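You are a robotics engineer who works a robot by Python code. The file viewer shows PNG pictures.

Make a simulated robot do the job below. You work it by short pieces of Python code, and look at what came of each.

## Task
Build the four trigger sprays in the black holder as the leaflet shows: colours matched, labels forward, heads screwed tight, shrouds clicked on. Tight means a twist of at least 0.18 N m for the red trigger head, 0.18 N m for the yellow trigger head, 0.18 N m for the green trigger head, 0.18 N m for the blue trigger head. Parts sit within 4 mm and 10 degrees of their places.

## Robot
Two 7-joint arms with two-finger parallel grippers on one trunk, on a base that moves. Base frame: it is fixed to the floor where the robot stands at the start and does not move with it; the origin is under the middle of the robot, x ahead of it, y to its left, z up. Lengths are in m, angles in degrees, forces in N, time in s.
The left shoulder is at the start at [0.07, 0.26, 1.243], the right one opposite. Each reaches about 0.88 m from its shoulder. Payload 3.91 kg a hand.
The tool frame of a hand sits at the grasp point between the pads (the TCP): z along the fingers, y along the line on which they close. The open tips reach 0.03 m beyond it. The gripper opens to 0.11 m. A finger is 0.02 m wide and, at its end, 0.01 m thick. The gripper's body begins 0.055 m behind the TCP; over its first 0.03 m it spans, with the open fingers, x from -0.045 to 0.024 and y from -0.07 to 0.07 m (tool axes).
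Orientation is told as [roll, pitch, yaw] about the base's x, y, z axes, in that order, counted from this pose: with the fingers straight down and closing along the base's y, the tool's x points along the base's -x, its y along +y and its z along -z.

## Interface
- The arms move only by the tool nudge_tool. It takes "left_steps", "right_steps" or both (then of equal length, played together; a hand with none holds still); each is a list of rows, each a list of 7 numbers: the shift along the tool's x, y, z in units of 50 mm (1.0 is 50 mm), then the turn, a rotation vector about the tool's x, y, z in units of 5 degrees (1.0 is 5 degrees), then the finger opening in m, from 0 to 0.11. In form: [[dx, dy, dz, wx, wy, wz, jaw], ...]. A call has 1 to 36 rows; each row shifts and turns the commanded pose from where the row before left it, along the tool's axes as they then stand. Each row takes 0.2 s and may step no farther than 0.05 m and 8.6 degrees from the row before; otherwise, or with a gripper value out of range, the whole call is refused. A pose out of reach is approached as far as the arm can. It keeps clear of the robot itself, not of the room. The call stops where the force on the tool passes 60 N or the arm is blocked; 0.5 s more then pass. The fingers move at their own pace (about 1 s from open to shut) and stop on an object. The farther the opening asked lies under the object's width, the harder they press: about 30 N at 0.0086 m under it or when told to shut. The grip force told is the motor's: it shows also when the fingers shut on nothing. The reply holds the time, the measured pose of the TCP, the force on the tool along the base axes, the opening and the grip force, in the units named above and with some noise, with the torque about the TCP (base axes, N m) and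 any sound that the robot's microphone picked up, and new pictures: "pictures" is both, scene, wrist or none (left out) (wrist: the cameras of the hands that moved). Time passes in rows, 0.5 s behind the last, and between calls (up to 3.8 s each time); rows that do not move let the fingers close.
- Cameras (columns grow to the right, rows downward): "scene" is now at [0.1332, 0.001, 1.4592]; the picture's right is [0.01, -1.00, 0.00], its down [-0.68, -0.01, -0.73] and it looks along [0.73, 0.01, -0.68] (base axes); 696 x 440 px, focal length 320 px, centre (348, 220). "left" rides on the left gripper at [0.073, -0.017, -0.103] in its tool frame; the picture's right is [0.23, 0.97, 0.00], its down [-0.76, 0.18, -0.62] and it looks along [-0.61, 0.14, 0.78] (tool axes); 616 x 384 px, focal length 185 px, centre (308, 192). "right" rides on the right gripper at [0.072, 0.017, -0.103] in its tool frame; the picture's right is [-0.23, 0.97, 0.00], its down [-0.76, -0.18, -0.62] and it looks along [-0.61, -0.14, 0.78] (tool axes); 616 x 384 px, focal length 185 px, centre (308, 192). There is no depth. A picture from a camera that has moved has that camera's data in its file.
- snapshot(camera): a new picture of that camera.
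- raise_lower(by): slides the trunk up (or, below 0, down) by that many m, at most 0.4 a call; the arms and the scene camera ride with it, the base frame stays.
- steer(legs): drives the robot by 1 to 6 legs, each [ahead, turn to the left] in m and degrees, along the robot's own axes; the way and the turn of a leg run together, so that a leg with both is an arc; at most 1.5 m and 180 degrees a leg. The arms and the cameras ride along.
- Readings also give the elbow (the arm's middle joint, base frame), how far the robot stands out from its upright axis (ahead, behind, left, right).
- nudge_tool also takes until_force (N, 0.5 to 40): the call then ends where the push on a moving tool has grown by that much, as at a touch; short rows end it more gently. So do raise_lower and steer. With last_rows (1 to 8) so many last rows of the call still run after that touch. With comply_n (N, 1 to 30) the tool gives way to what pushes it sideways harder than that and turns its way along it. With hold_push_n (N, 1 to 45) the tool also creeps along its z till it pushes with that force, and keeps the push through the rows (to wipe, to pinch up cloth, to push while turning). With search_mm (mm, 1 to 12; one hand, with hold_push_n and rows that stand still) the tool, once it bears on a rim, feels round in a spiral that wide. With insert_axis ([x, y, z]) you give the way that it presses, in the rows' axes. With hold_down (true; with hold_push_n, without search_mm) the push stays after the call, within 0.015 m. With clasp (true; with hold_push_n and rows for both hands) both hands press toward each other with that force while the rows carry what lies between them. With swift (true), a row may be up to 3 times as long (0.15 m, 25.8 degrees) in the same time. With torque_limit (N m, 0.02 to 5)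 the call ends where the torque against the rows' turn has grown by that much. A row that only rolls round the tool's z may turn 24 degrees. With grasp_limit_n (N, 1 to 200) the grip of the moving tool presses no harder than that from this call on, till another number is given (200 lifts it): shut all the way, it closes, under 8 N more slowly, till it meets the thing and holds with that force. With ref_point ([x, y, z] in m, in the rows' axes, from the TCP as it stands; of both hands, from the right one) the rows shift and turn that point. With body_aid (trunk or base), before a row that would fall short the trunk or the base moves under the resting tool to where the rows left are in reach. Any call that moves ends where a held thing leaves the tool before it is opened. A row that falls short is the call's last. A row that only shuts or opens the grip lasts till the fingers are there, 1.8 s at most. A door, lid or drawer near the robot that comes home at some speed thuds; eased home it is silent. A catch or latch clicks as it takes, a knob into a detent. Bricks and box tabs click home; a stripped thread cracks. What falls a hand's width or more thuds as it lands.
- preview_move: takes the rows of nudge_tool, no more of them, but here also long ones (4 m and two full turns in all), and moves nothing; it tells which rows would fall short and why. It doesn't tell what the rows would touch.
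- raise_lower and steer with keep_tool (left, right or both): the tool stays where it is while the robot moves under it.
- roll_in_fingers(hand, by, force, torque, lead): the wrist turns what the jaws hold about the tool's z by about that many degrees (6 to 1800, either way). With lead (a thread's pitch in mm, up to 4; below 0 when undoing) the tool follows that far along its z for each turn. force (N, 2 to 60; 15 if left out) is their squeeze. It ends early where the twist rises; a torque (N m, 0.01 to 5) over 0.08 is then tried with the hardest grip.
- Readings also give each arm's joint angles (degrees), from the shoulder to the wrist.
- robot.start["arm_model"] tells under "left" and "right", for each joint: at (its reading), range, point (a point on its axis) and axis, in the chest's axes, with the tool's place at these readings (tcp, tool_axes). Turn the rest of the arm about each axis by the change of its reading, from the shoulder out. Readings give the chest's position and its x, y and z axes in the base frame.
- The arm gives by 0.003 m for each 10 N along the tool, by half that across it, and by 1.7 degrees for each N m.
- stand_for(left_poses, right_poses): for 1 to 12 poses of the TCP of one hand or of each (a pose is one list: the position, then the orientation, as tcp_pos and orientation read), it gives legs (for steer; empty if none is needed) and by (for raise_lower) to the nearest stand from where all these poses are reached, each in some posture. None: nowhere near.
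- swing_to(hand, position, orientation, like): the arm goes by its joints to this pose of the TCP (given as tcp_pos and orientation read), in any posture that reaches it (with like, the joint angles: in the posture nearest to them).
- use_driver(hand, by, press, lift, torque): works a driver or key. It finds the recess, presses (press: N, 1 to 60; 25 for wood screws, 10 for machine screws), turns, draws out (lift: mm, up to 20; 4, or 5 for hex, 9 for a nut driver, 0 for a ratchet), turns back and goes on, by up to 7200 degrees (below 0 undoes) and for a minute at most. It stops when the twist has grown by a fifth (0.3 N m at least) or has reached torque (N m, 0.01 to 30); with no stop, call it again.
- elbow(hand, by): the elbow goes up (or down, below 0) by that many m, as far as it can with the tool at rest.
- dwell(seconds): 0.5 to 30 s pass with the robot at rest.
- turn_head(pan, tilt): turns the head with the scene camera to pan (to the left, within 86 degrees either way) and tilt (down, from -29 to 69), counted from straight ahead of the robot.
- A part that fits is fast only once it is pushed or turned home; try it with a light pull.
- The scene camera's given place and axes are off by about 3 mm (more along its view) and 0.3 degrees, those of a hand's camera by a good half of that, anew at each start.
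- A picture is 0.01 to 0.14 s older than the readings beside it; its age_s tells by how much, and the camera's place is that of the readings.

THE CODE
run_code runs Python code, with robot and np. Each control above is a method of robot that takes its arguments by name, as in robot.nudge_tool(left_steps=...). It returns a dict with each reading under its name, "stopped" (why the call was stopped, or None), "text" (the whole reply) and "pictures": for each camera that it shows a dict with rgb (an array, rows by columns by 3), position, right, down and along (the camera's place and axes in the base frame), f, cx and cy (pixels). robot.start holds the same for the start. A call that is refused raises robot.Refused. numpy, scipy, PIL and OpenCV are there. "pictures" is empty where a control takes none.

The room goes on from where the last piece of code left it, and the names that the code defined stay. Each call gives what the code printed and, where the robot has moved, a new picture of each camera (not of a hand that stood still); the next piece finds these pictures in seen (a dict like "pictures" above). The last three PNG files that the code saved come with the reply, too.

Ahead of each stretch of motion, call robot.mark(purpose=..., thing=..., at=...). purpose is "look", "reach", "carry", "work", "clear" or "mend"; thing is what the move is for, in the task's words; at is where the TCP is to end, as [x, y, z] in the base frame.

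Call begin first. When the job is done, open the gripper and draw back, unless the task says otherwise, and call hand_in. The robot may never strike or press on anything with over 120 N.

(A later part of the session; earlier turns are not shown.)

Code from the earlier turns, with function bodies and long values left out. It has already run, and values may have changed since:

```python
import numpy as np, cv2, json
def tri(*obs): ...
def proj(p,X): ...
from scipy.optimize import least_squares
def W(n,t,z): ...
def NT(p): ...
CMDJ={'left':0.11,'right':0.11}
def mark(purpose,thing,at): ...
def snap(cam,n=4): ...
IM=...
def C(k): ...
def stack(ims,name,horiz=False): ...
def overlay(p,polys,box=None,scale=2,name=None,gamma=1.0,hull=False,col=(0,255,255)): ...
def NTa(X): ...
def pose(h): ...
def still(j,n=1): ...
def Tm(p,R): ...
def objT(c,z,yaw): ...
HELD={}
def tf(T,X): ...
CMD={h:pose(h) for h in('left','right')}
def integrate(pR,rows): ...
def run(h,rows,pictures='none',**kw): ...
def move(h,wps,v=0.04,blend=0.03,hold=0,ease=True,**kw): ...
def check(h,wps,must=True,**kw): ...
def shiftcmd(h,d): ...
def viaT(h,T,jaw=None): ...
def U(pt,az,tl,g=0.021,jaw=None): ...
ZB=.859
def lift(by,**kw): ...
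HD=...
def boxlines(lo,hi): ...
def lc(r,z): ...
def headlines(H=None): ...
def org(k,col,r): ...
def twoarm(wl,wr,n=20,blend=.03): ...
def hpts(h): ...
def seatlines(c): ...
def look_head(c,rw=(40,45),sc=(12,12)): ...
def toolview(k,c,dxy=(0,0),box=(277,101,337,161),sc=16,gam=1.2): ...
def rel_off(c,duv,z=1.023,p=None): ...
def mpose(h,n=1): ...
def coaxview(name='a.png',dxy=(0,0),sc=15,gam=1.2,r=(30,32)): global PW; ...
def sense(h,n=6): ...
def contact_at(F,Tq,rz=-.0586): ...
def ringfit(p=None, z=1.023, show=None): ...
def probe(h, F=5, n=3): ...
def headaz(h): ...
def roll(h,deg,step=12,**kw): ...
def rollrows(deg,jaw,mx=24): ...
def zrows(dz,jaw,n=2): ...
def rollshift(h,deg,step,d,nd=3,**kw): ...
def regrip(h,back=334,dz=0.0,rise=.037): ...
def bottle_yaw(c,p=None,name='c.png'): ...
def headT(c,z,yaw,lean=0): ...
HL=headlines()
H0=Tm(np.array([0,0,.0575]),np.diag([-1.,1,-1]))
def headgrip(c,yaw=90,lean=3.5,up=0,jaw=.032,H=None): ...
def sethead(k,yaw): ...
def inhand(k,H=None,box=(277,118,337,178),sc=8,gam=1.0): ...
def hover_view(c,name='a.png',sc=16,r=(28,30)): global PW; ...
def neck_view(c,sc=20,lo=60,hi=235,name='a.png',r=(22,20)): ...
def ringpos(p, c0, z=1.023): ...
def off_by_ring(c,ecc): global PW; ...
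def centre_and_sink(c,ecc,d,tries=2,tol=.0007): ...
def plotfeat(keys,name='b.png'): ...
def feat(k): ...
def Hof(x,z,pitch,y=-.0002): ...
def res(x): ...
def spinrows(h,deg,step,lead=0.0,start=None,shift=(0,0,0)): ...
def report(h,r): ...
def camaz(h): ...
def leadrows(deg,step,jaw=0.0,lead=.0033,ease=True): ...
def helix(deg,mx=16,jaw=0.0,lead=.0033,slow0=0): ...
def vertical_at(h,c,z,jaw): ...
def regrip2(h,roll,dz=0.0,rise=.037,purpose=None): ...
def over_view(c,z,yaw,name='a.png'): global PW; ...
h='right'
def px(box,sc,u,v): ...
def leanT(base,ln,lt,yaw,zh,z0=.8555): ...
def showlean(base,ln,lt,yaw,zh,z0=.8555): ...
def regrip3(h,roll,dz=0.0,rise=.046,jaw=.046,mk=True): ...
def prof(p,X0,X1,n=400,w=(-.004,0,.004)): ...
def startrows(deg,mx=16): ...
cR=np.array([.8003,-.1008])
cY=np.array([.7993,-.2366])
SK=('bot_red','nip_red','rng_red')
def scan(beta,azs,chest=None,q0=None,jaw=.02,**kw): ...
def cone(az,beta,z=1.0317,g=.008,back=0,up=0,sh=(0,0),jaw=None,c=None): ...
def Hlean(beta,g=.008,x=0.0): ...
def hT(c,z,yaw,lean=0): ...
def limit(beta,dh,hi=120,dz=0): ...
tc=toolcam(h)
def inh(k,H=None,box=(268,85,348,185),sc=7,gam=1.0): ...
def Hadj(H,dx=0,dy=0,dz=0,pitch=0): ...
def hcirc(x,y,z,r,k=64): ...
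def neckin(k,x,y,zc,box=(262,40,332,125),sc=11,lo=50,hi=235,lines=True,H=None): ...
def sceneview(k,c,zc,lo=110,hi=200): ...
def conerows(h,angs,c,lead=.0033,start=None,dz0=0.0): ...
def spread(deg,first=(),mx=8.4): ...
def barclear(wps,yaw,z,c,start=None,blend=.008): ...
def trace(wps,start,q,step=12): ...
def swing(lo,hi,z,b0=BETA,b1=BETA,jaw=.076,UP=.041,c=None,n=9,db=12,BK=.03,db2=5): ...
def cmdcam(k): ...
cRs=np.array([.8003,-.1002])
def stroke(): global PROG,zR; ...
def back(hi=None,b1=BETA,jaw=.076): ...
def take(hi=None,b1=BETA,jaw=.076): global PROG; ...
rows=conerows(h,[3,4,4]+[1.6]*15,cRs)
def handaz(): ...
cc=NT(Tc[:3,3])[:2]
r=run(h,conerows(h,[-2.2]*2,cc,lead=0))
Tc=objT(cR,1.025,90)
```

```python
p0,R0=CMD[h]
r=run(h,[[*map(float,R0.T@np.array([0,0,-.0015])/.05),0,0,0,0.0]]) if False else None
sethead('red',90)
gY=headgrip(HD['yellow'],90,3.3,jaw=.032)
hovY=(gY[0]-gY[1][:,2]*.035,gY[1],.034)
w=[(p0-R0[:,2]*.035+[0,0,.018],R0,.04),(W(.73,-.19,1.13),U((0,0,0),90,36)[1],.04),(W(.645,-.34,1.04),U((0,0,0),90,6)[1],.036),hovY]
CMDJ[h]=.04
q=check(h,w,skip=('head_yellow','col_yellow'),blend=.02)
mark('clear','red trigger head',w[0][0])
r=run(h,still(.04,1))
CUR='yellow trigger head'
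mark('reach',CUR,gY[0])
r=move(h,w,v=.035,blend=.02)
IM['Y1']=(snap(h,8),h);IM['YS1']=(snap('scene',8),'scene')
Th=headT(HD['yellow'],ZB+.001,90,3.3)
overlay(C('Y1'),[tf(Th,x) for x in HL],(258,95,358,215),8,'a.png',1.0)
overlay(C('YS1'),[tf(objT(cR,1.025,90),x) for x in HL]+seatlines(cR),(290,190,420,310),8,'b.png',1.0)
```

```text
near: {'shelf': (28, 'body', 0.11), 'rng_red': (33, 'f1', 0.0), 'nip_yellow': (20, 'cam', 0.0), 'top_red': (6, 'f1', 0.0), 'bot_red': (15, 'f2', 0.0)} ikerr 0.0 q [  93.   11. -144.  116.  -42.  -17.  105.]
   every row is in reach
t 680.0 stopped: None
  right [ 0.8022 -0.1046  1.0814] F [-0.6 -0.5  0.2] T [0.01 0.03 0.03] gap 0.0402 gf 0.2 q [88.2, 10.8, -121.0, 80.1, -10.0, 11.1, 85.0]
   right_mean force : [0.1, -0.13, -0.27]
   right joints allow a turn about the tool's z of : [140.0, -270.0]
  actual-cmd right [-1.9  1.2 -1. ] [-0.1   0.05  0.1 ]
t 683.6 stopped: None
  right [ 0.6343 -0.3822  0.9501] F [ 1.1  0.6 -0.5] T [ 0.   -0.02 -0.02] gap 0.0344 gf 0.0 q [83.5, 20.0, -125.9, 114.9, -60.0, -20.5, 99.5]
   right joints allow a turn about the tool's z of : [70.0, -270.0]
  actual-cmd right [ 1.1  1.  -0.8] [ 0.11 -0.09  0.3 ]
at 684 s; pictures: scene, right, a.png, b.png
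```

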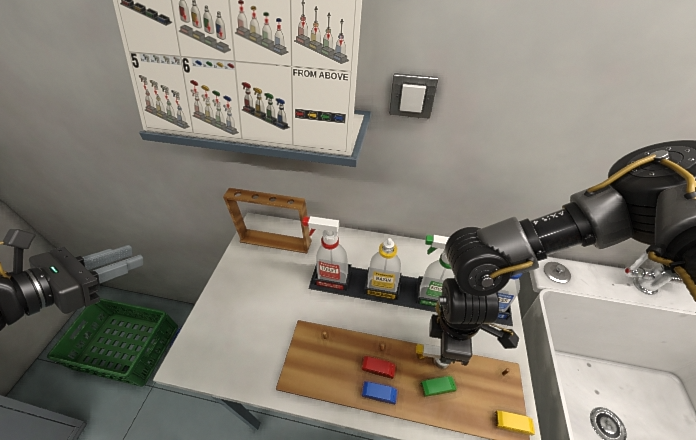

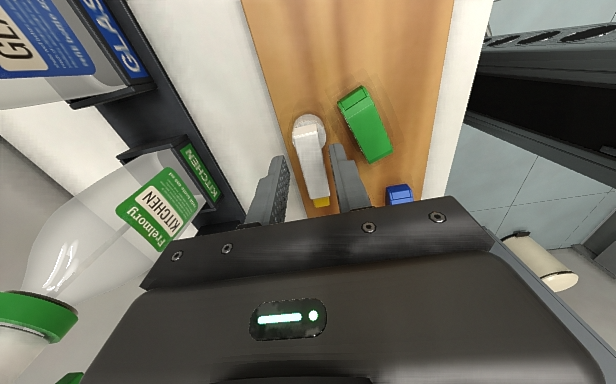

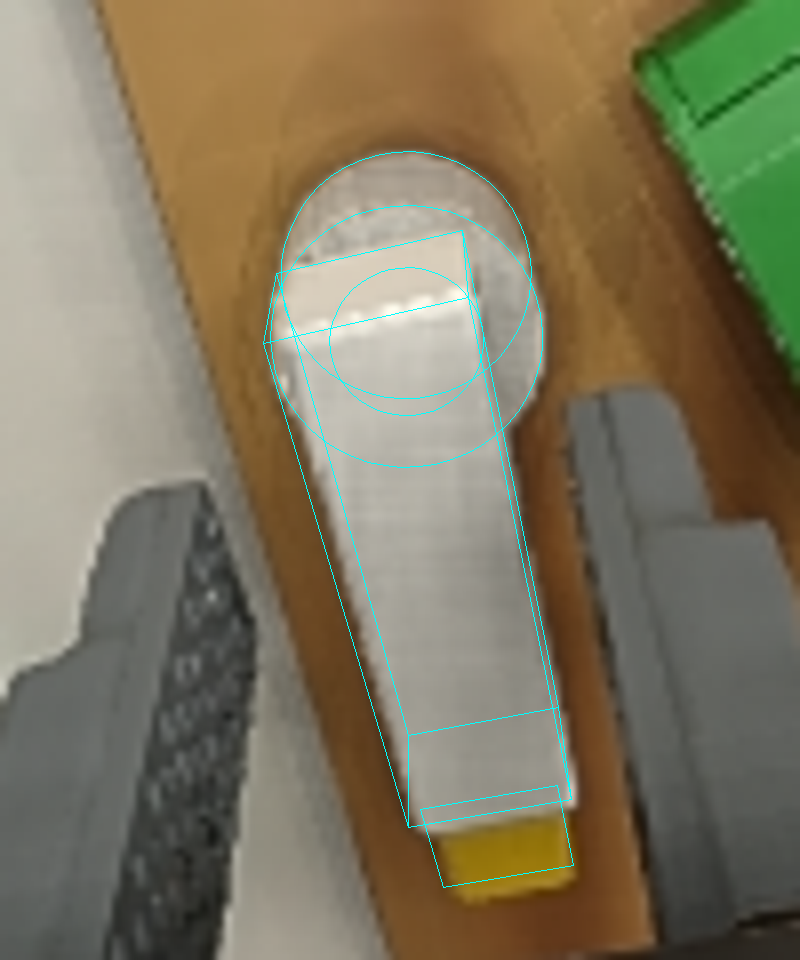

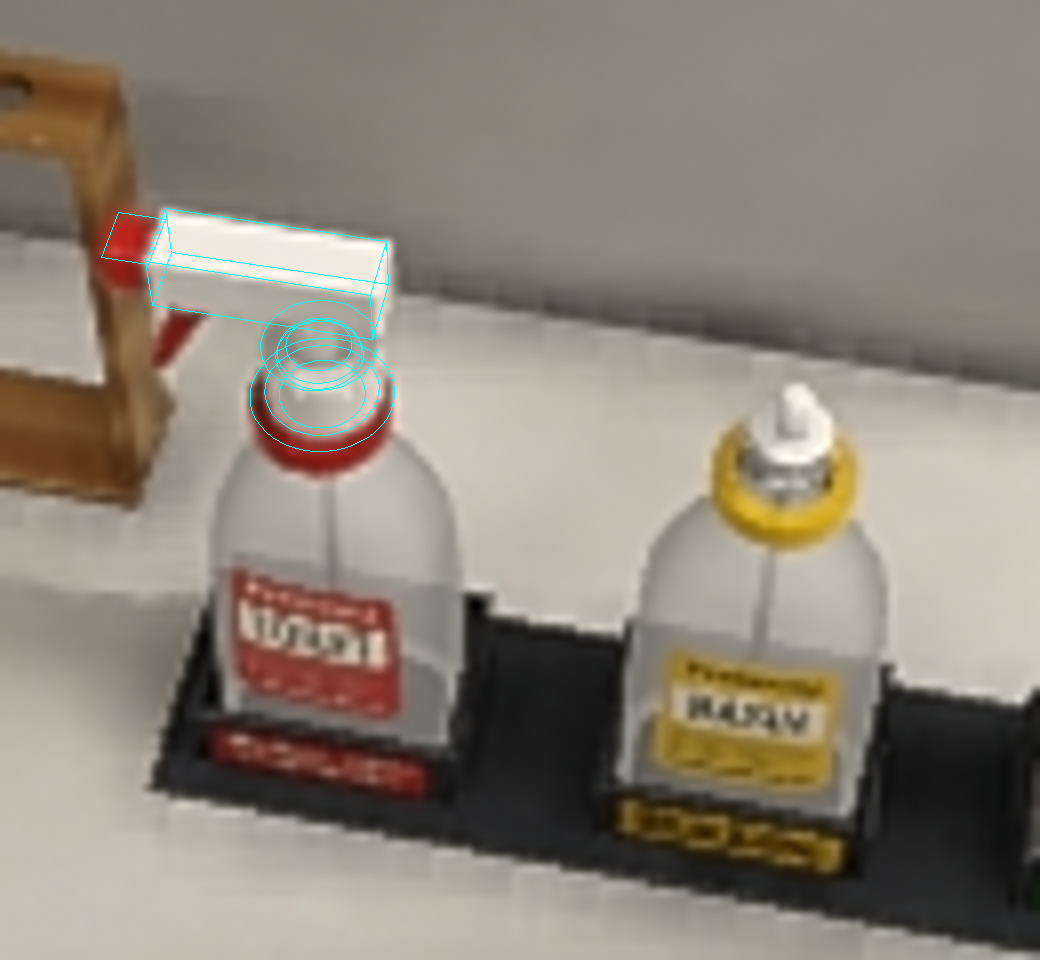

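```python
shiftcmd(h,(0,1.1,-.9))
r=move(h,[gY],v=.018);assert np.linalg.norm(r[h+'_contact_force'])<3
r=run(h,still(0.0,1),grasp_limit_n=200);assert .018<r[h+'_finger_gap']<.0215
HELD[h]=H0.copy()
IM['Y2']=(snap(h,8),h)
mark('carry',CUR,W(*cY,1.089))
r=move(h,[(gY[0]+[0,0,.045],gY[1],0.0)],v=.012,until_force=4)
IM['Y3']=(snap(h,8),h)
bx2=(277,112,337,182)
stack([inh(k,box=bx2,sc=7) for k in('R41','Y2','Y3')],'a.png',True)
plotfeat(['R41','Y2','Y3'])
```

```text
t 684.6 stopped: None
  right [ 0.6351 -0.386   0.9152] F [ 0.7  0.1 -0.9] T [-0.04 -0.02  0.01] gap 0.0324 gf 0.1 q [79.0, 20.0, -126.8, 109.7, -57.3, -22.5, 94.7]
   right joints allow a turn about the tool's z of : [80.0, -270.0]
  actual-cmd right [ 0.4 -0.9 -0.2] [ 0.05 -0.12  0.44]
t 685.4 stopped: None
  right [ 0.6353 -0.3861  0.915 ] F [ 0.5 -0.1  0.2] T [-0.02 -0.02  0.  ] gap 0.0193 gf 30.0 q [79.0, 20.0, -126.8, 109.6, -57.3, -22.5, 94.7]
   right_mean force : [-0.11, -0.2, 0.06]
   right joints allow a turn about the tool's z of : [80.0, -270.0]
  actual-cmd right [ 0.5 -1.  -0.4] [ 0.04 -0.09  0.43]
t 687.7 stopped: None
  right [ 0.635  -0.385   0.9602] F [-0.2  0.7 -0.8] T [0.01 0.04 0.04] gap 0.0193 gf 29.9 q [84.1, 20.9, -124.5, 116.5, -61.7, -20.1, 100.3]
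   right joints allow a turn about the tool's z of : [70.0, -270.0]
  actual-cmd right [ 0.1 -0.3 -0.3] [ 0.19 -0.11  0.36]
at 688 s; pictures: scene, right, a.png, b.png
```

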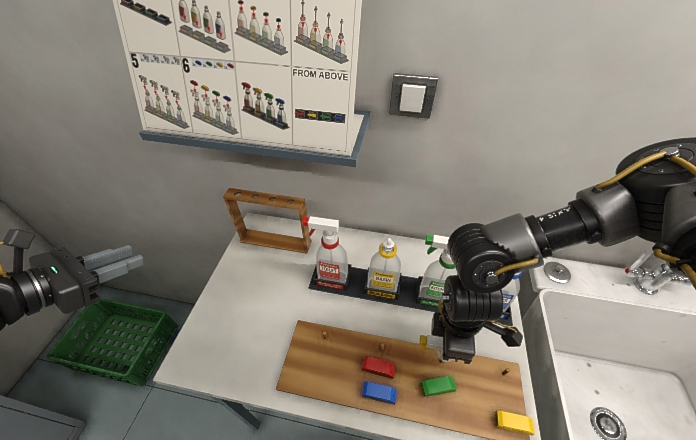

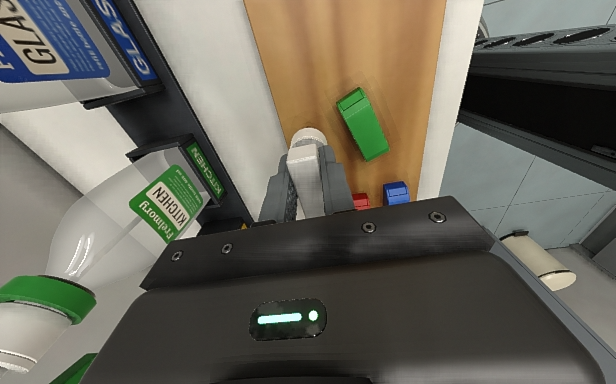

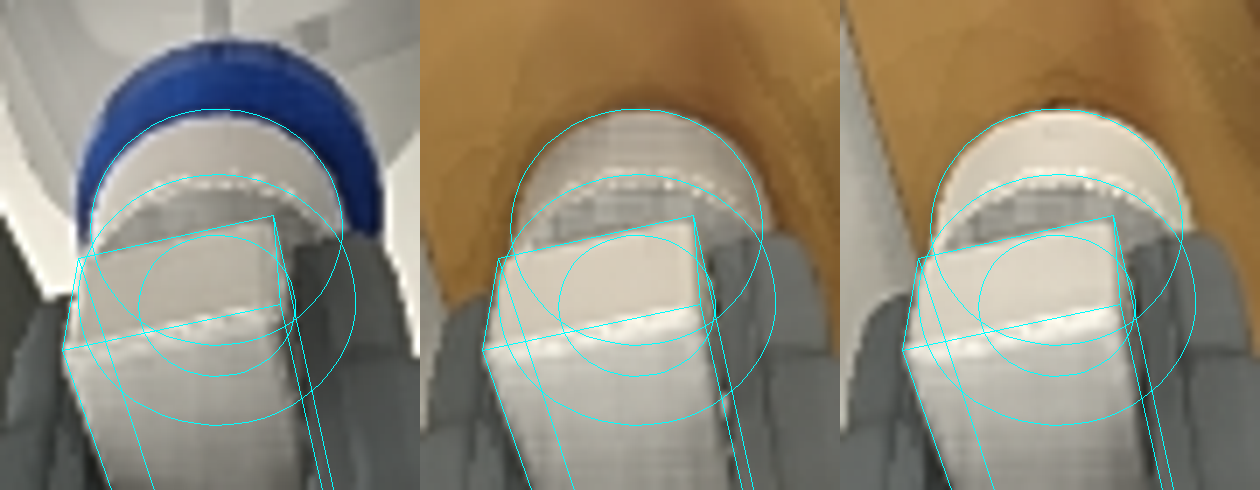

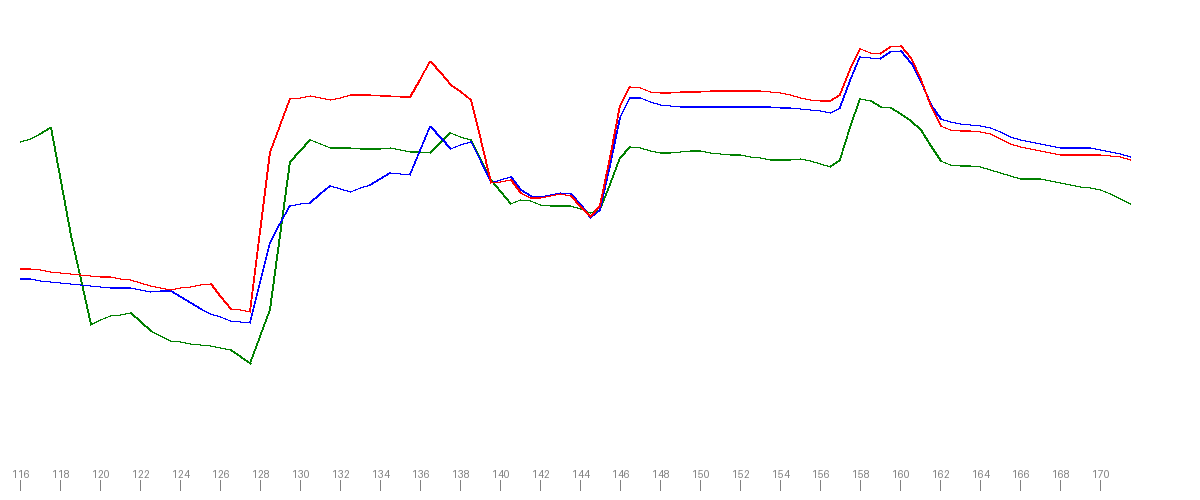

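```python
HELD[h]=Hadj(H0,pitch=.5,dz=.0005)
w2=[viaT(h,headT((.66,-.33),1.02,95,2),0.0),viaT(h,headT((.74,-.25),1.074,102),0.0),viaT(h,headT(cY,1.074,104),0.0),viaT(h,headT(cY,1.066,104),0.0)]
q=check(h,w2,skip=('head_yellow','col_yellow'),blend=.015,held=hpts(h))
r=move(h,w2,v=.033,blend=.015,hold=1)
IM['Y4']=(snap(h,10),h);IM['YS4']=(snap('scene',10),'scene');IM['YL4']=(snap('left',8),'left')
bx=(278,100,338,160)
stack([neckin('Y4',0,0,1.066,box=bx,sc=13),neckin('Y4',0,0,1.066,box=bx,sc=13,lines=False)],'a.png',True)
sceneview('YS4',cY,1.066)
p=C('YL4');Tc=Tm(*CMD[h])@HELD[h];uv=proj(p,W(*cY,1.05))
stack([overlay(p,[tf(Tc,x) for x in HL[:3]]+seatlines(cY),(uv[0]-25,uv[1]-25,uv[0]+25,uv[1]+20),14,None,1.0),overlay(p,[],(uv[0]-25,uv[1]-25,uv[0]+25,uv[1]+20),14,None,1.0)],'c.png',True)
```

```text
near: {'shelf': (28, 'motor', 0.99), 'shr_green': (25, 'held', 0.0), 'nip_yellow': (13, 'held', 1.0), 'bot_yellow': (26, 'held', 1.0)} ikerr 0.0 q [ 103.    4. -117.   80.  -65.   17.   72.]
   every row is in reach
t 690.4 stopped: None
  right [ 0.8006 -0.2368  1.1219] F [-0.  -0.7 -0.2] T [-0.01  0.   -0.01] gap 0.0194 gf 30.0 q [101.9, 3.6, -117.2, 80.4, -65.1, 15.8, 71.1]
   right joints allow a turn about the tool's z of : [110.0, -260.0]
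  actual-cmd right [ 0.1 -0.5  0.3] [-0.06 -0.38  0.43]
at 691 s; pictures: scene, right, a.png, b.png, c.png
```

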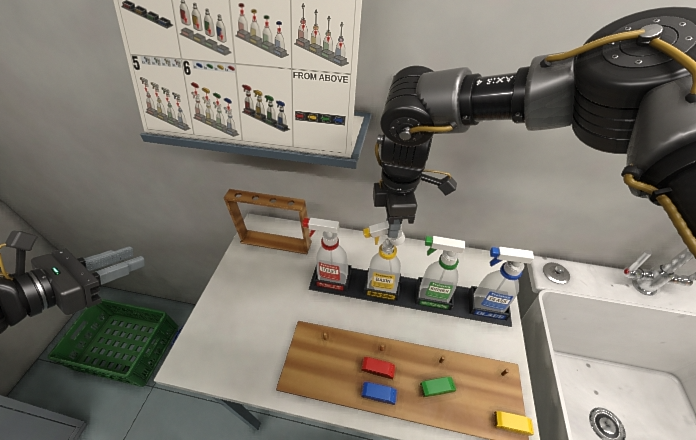

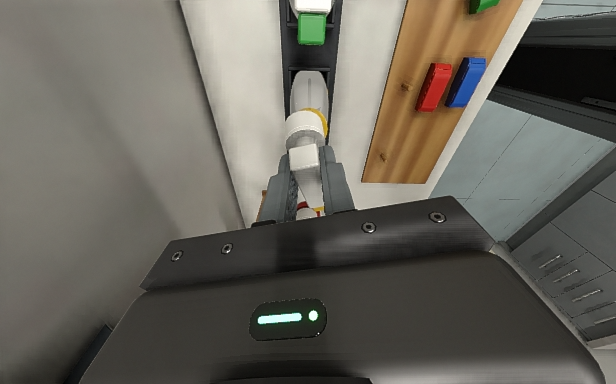

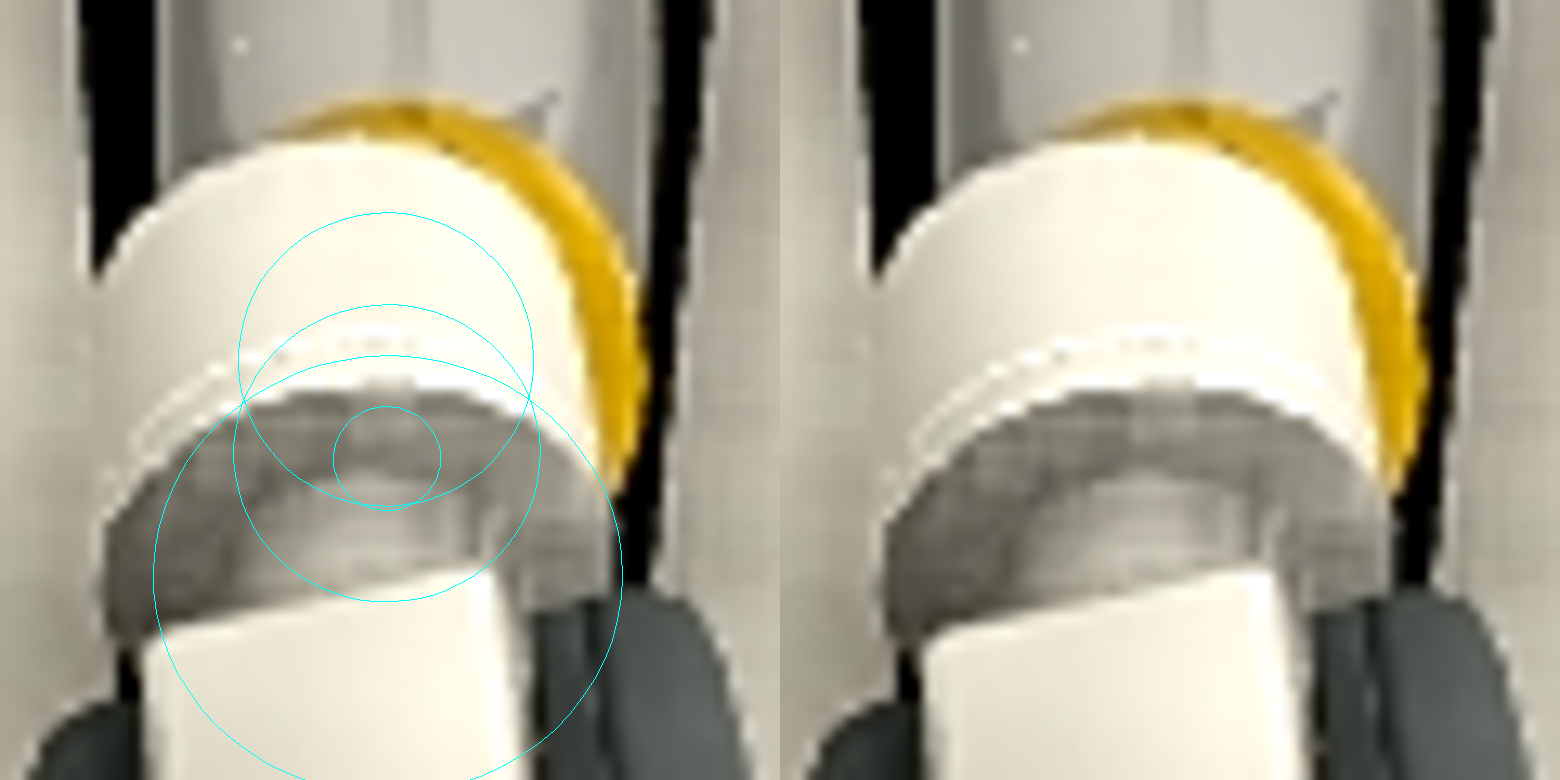

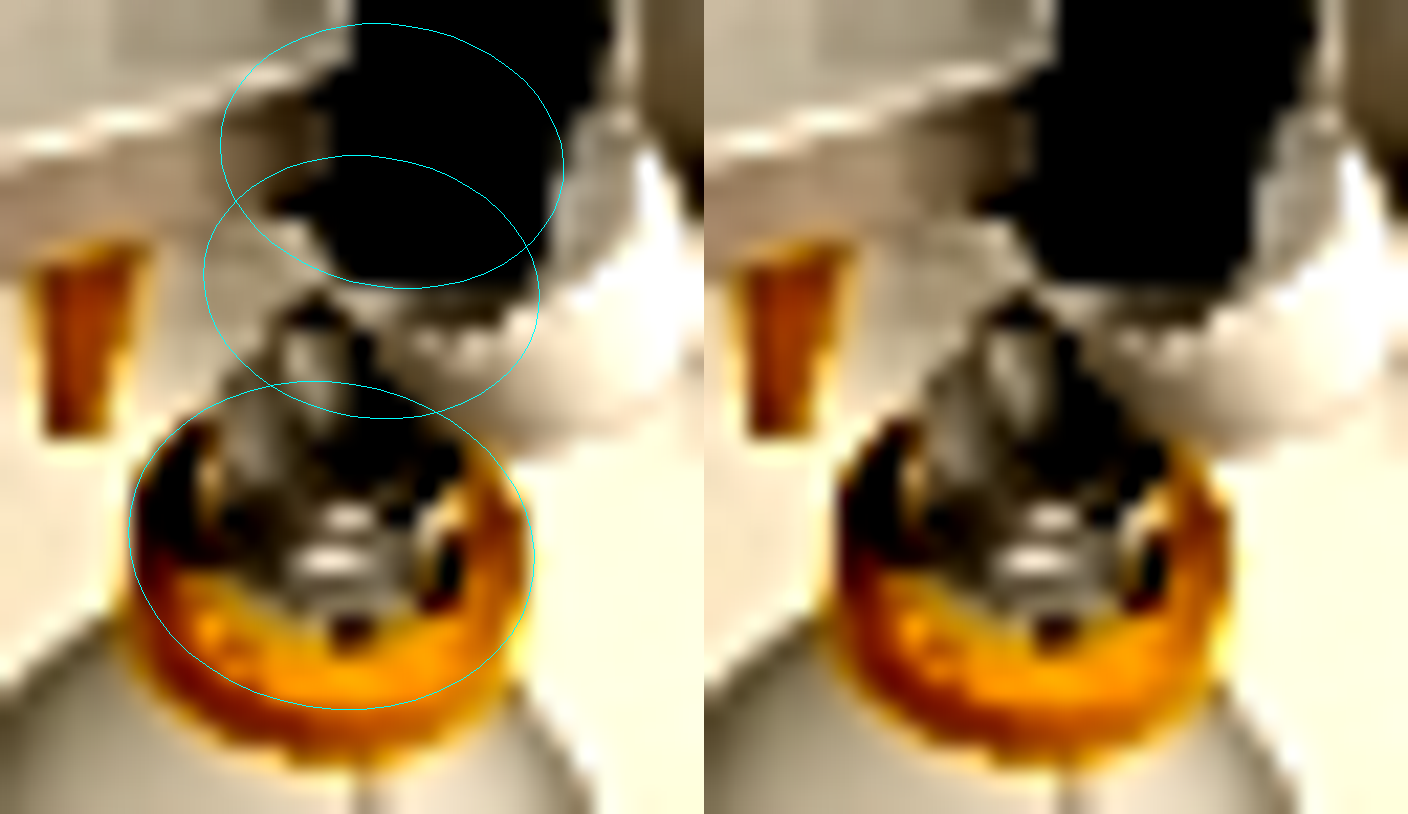

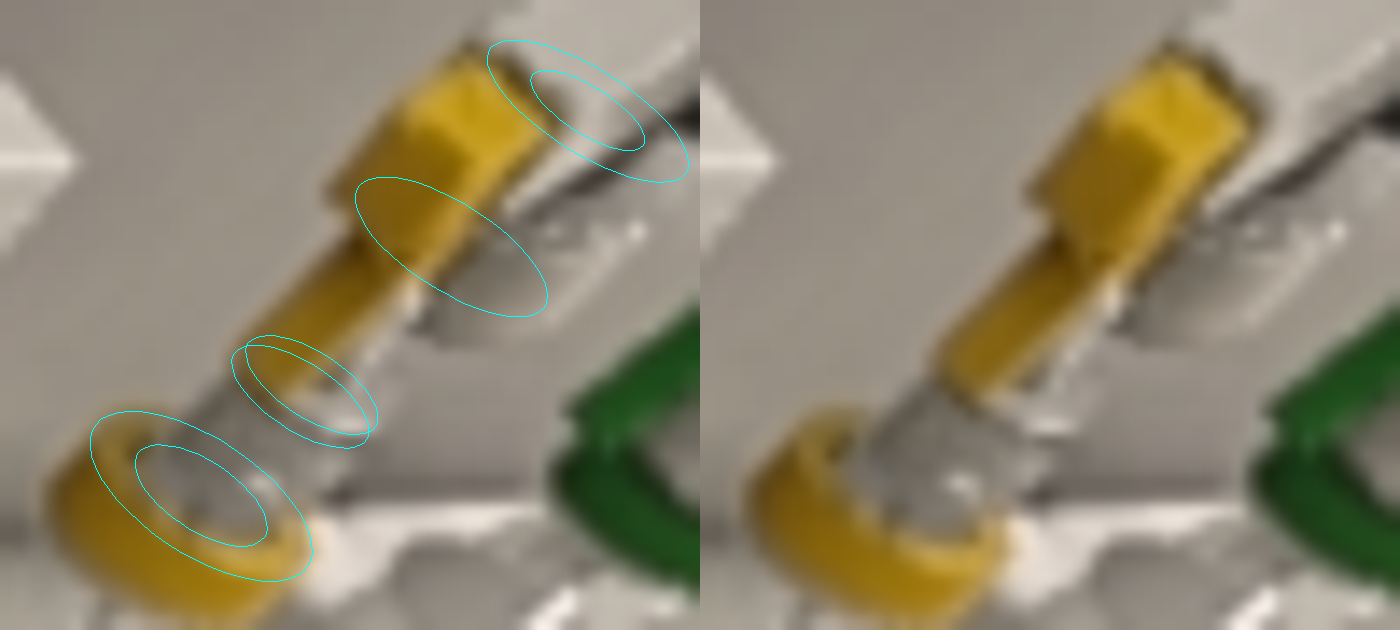

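```python
def showH(H,kh='Y4',ks='YS4',kl='YL4',c=cY):
    a=inh(kh,H,box=(272,100,342,220),sc=7,gam=1.6)
    T=Tm(*CMD[h])@H;L=[tf(T,x) for x in HL]
    p=C(ks);uv=proj(p,T[:3,3]);b=overlay(p,L,(uv[0]-35,uv[1]-35,uv[0]+20,uv[1]+20),15,None,1.5)
    p=C(kl);uv=proj(p,T[:3,3]);c_=overlay(p,L,(uv[0]-20,uv[1]-35,uv[0]+40,uv[1]+15),14,None,1.2)
    stack([a,b],'a.png',True);c_.save('c.png');print(NT(T[:3,3]))
overlay(IM['Y4'][0],[],(272,100,342,220),9,'b.png',2.0)
showH(Hadj(H0,pitch=20,dz=.0005))
pg=C('Q3');print('peg top',NT(tri((pg,286.5,86),(C('YS4'),*(proj(C('YS4'),W(.6325,-.5243,.89)))))[0]),proj(pg,W(.6325,-.5243,.859)),[np.round(proj(pg,W(.6325,-.5243,z)),1) for z in(.885,.895,.905)])
```

```text
[ 0.8033 -0.2525  1.0688]
peg top [ 0.634  -0.5253  0.8875] [283.2134  49.7175] [array([288.9,  82.7]), array([291.1,  95.7]), array([293.4, 108.7])]
at 691 s; pictures: b.png, a.png, c.png
```

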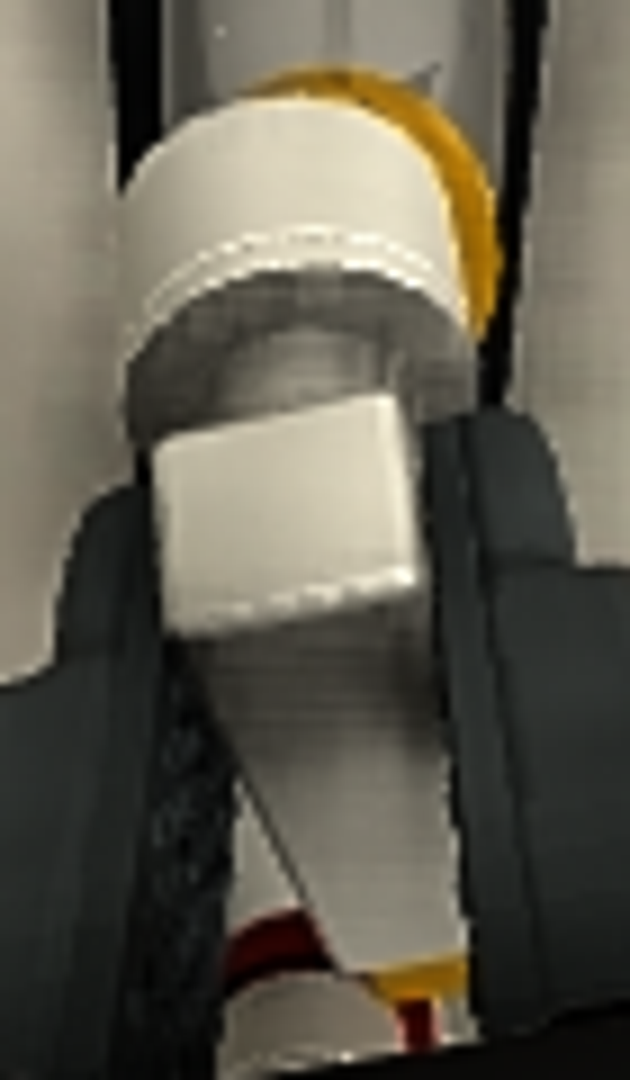

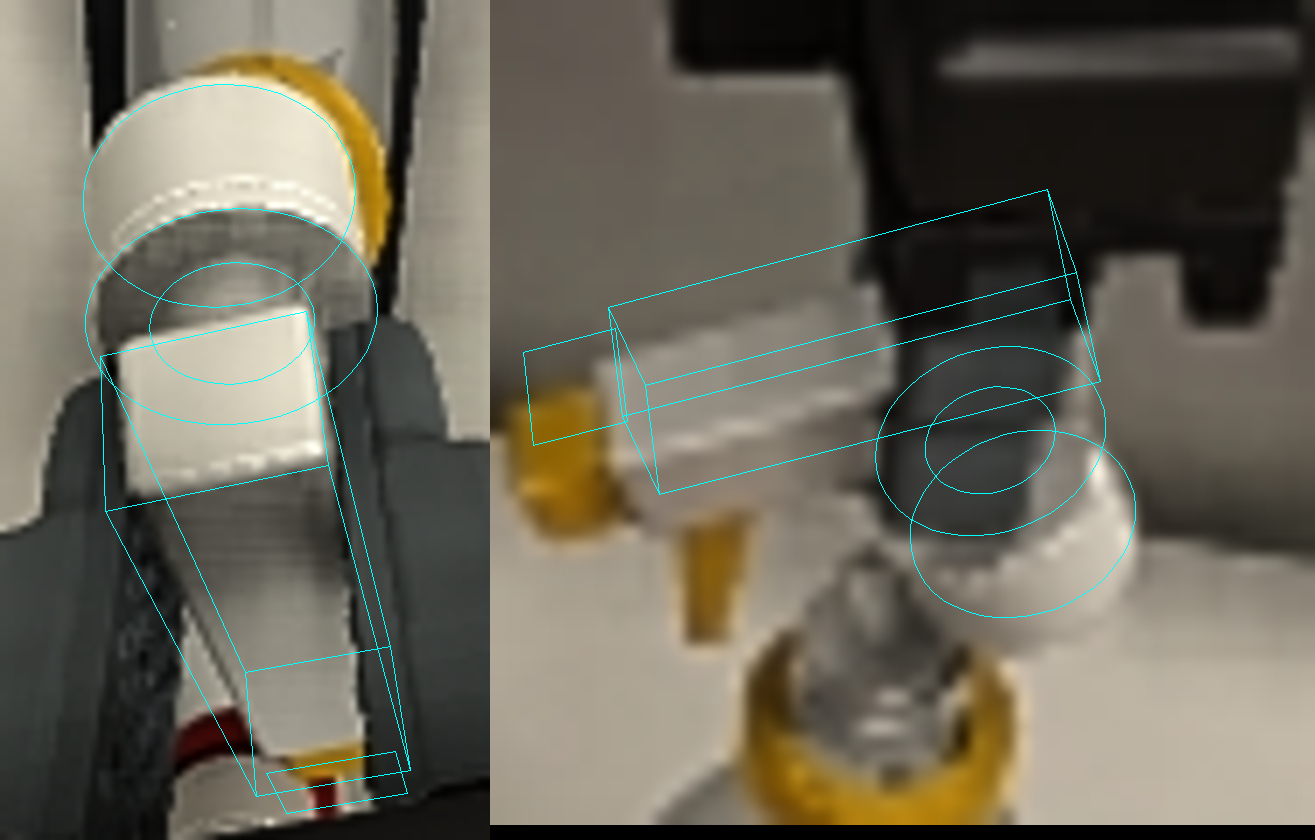

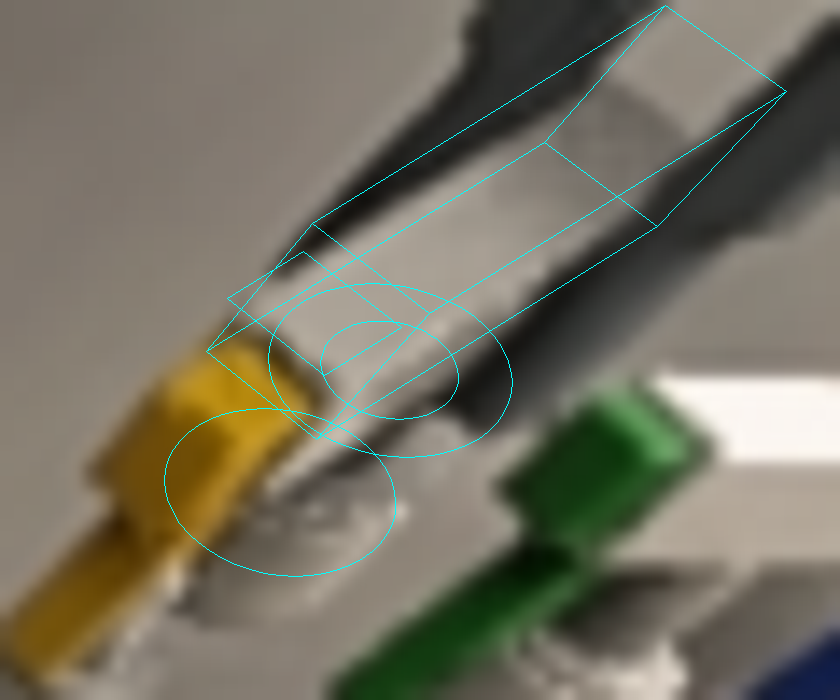

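```python
def b9(u,v): return np.array([272+u/9,100+v/9])
FE=[((-.0185,0,.0585),b9(293,606)),((-.0185,0,.0398),b9(272,416)),((-.0166,0,.0218),b9(320,268)),((-.0166,0,0.0),b9(300,97)),((.0445,0,.0588),b9(410,962))]
psY=C('YS4');Tcmd=Tm(*CMD[h]);uv0=proj(psY,(Tcmd@Hadj(H0,pitch=20,dz=.0005))[:3,3]);bo=np.round(uv0-35)
FS=[((.0445,.01,.0588),bo+np.array([612-490,470])/15),((.0445,-.01,.0588),bo+np.array([592-490,362])/15)]
def rs(x,ws=.7):
    H=Hadj(H0,dx=x[0],dz=x[1],pitch=x[2]);out=[]
    for X,uv in FE:
        e=proj(tc,tf(H,np.array([X]))[0])-uv;out.append(e[1]+.2*e[0]*(X[2]>.03))
    for X,uv in FS: out+=list(ws*(proj(psY,tf(Tcmd@H,np.array([X]))[0])-uv))
    return np.array(out)
for ws in(0.0,.7):
    s=least_squares(rs,[0,-.008,20],x_scale=[.001,.001,1],args=(ws,));print(np.round(s.x,4),np.round(s.fun,2))
    J=s.jac;print(' sd per 0.4px',np.sqrt(np.diag(np.linalg.inv(J.T@J)))*.4)
HY=Hadj(H0,dx=s.x[0],dz=s.x[1],pitch=s.x[2]);showH(HY)
Tc=Tcmd@HY;print('collar rim',NTa(tf(Tc,np.array([[.0166,0,0],[-.0166,0,0],[.045,0,0]]))))
```

```text
[ 0.0021 -0.0077 22.2891] [ 0.17 -0.27  0.05  0.08 -0.03 -0.   -0.   -0.   -0.  ]
 sd per 0.4px [0.0004 0.0008 0.3571]
[ 0.0022 -0.008  22.4055] [ 0.16 -0.26  0.05  0.06 -0.24 -0.46 -0.38 -0.15 -0.45]
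 sd per 0.4px [0.0003 0.0006 0.3514]
[ 0.8032 -0.2521  1.061 ]
collar rim [[ 0.7994 -0.2372  1.0549]
 [ 0.8069 -0.2671  1.0672]
 [ 0.7931 -0.2116  1.0443]]
at 691 s; pictures: a.png, c.png
```

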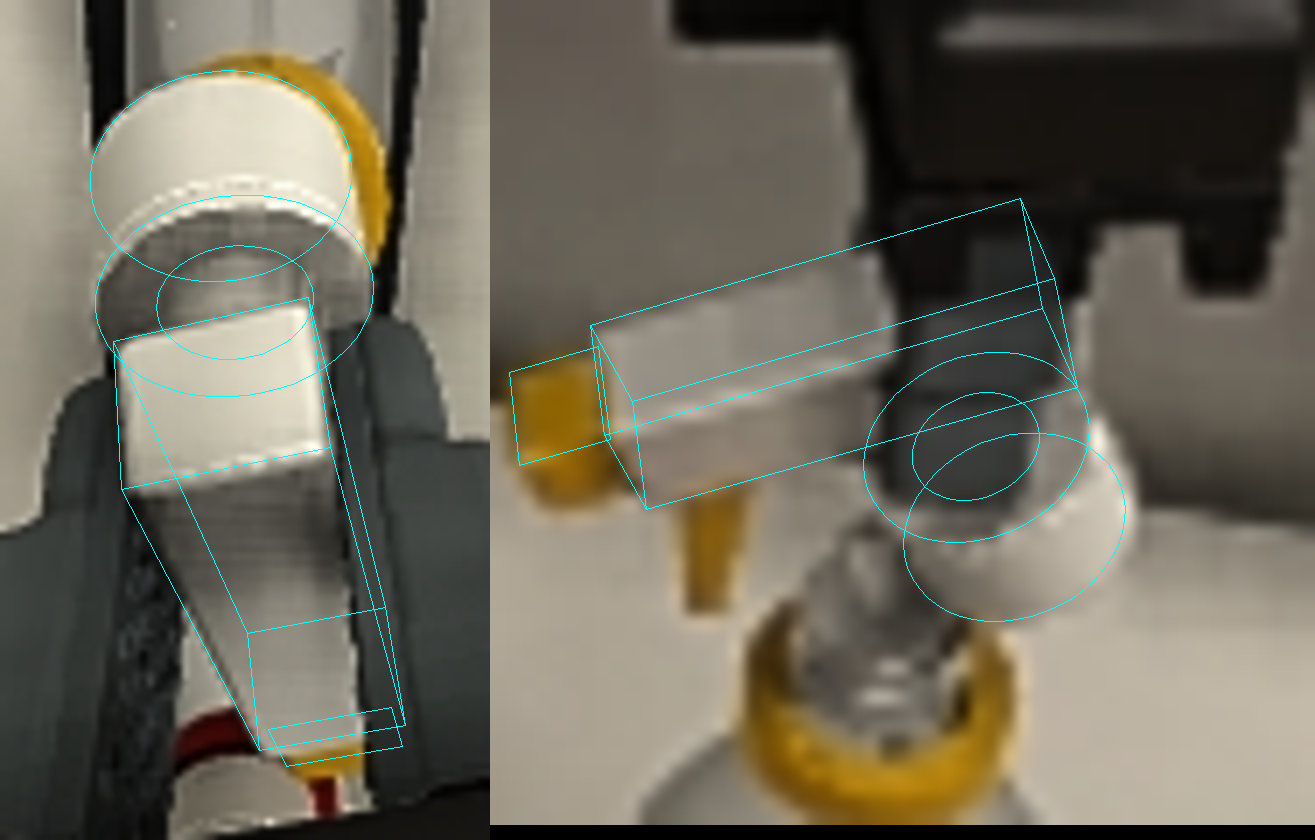

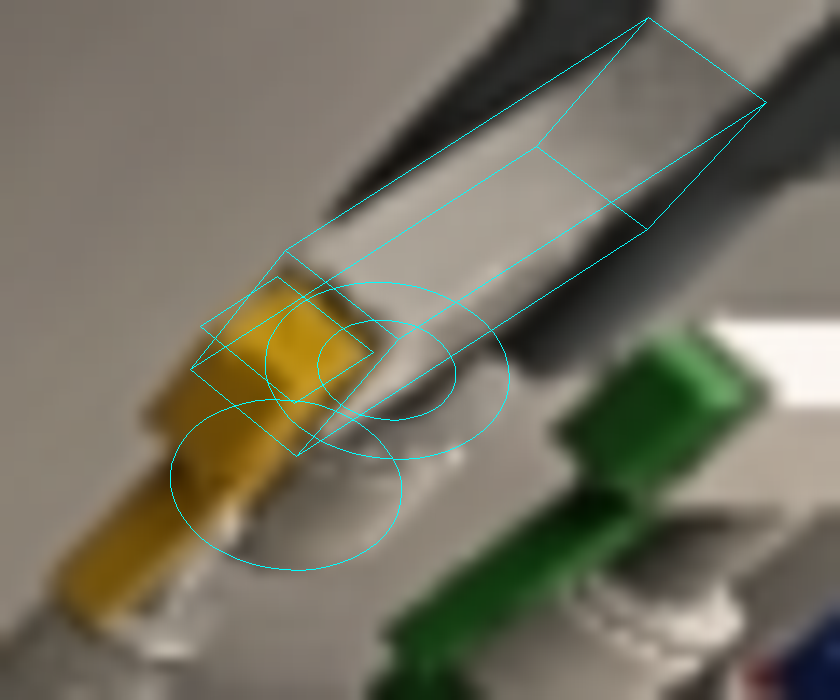

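```python
HELD[h]=HY.copy();p0,R0=CMD[h]
w=[(p0+W(.001,-.003,.014),R0,0.0),viaT(h,headT(cY+[.001,-.004],1.073,104,10),0.0),viaT(h,headT(cY,1.070,104),0.0)]
q=check(h,w,skip=('head_yellow','col_yellow','nip_yellow'),blend=.005,held=hpts(h))
mark('mend',CUR,w[-1][0])
r=move(h,w,v=.015,blend=.005,hold=1)
IM['Y5']=(snap(h,10),h);IM['YS5']=(snap('scene',10),'scene');IM['YL5']=(snap('left',8),'left')
bx=(272,70,342,145)
stack([neckin('Y5',0,0,1.070,box=bx,sc=11),neckin('Y5',0,0,1.070,box=bx,sc=11,lines=False)],'a.png',True)
sceneview('YS5',cY,1.070,90,230)
stack([inh(k,box=(272,100,342,220),sc=7,gam=1.6) for k in('Y4','Y5')],'c.png',True)
```

```text
near: {'shelf': (28, 'body', 0.17), 'rng_yellow': (22, 'held', 0.0), 'bot_yellow': (6, 'held', 0.0)} ikerr 0.0 q [  98.   19. -110.   87.  -53.   18.   67.]
   every row is in reach
t 693.1 stopped: None
  right [ 0.8039 -0.244   1.133 ] F [-0.5  0.3 -1.4] T [ 0.02  0.03 -0.03] gap 0.0194 gf 30.2 q [97.0, 19.4, -108.9, 86.9, -53.2, 17.5, 65.8]
   right joints allow a turn about the tool's z of : [120.0, -250.0]
  actual-cmd right [ 0.1 -1.4 -0.4] [-0.05 -0.17  0.36]
at 693 s; pictures: scene, right, a.png, b.png, c.png
```

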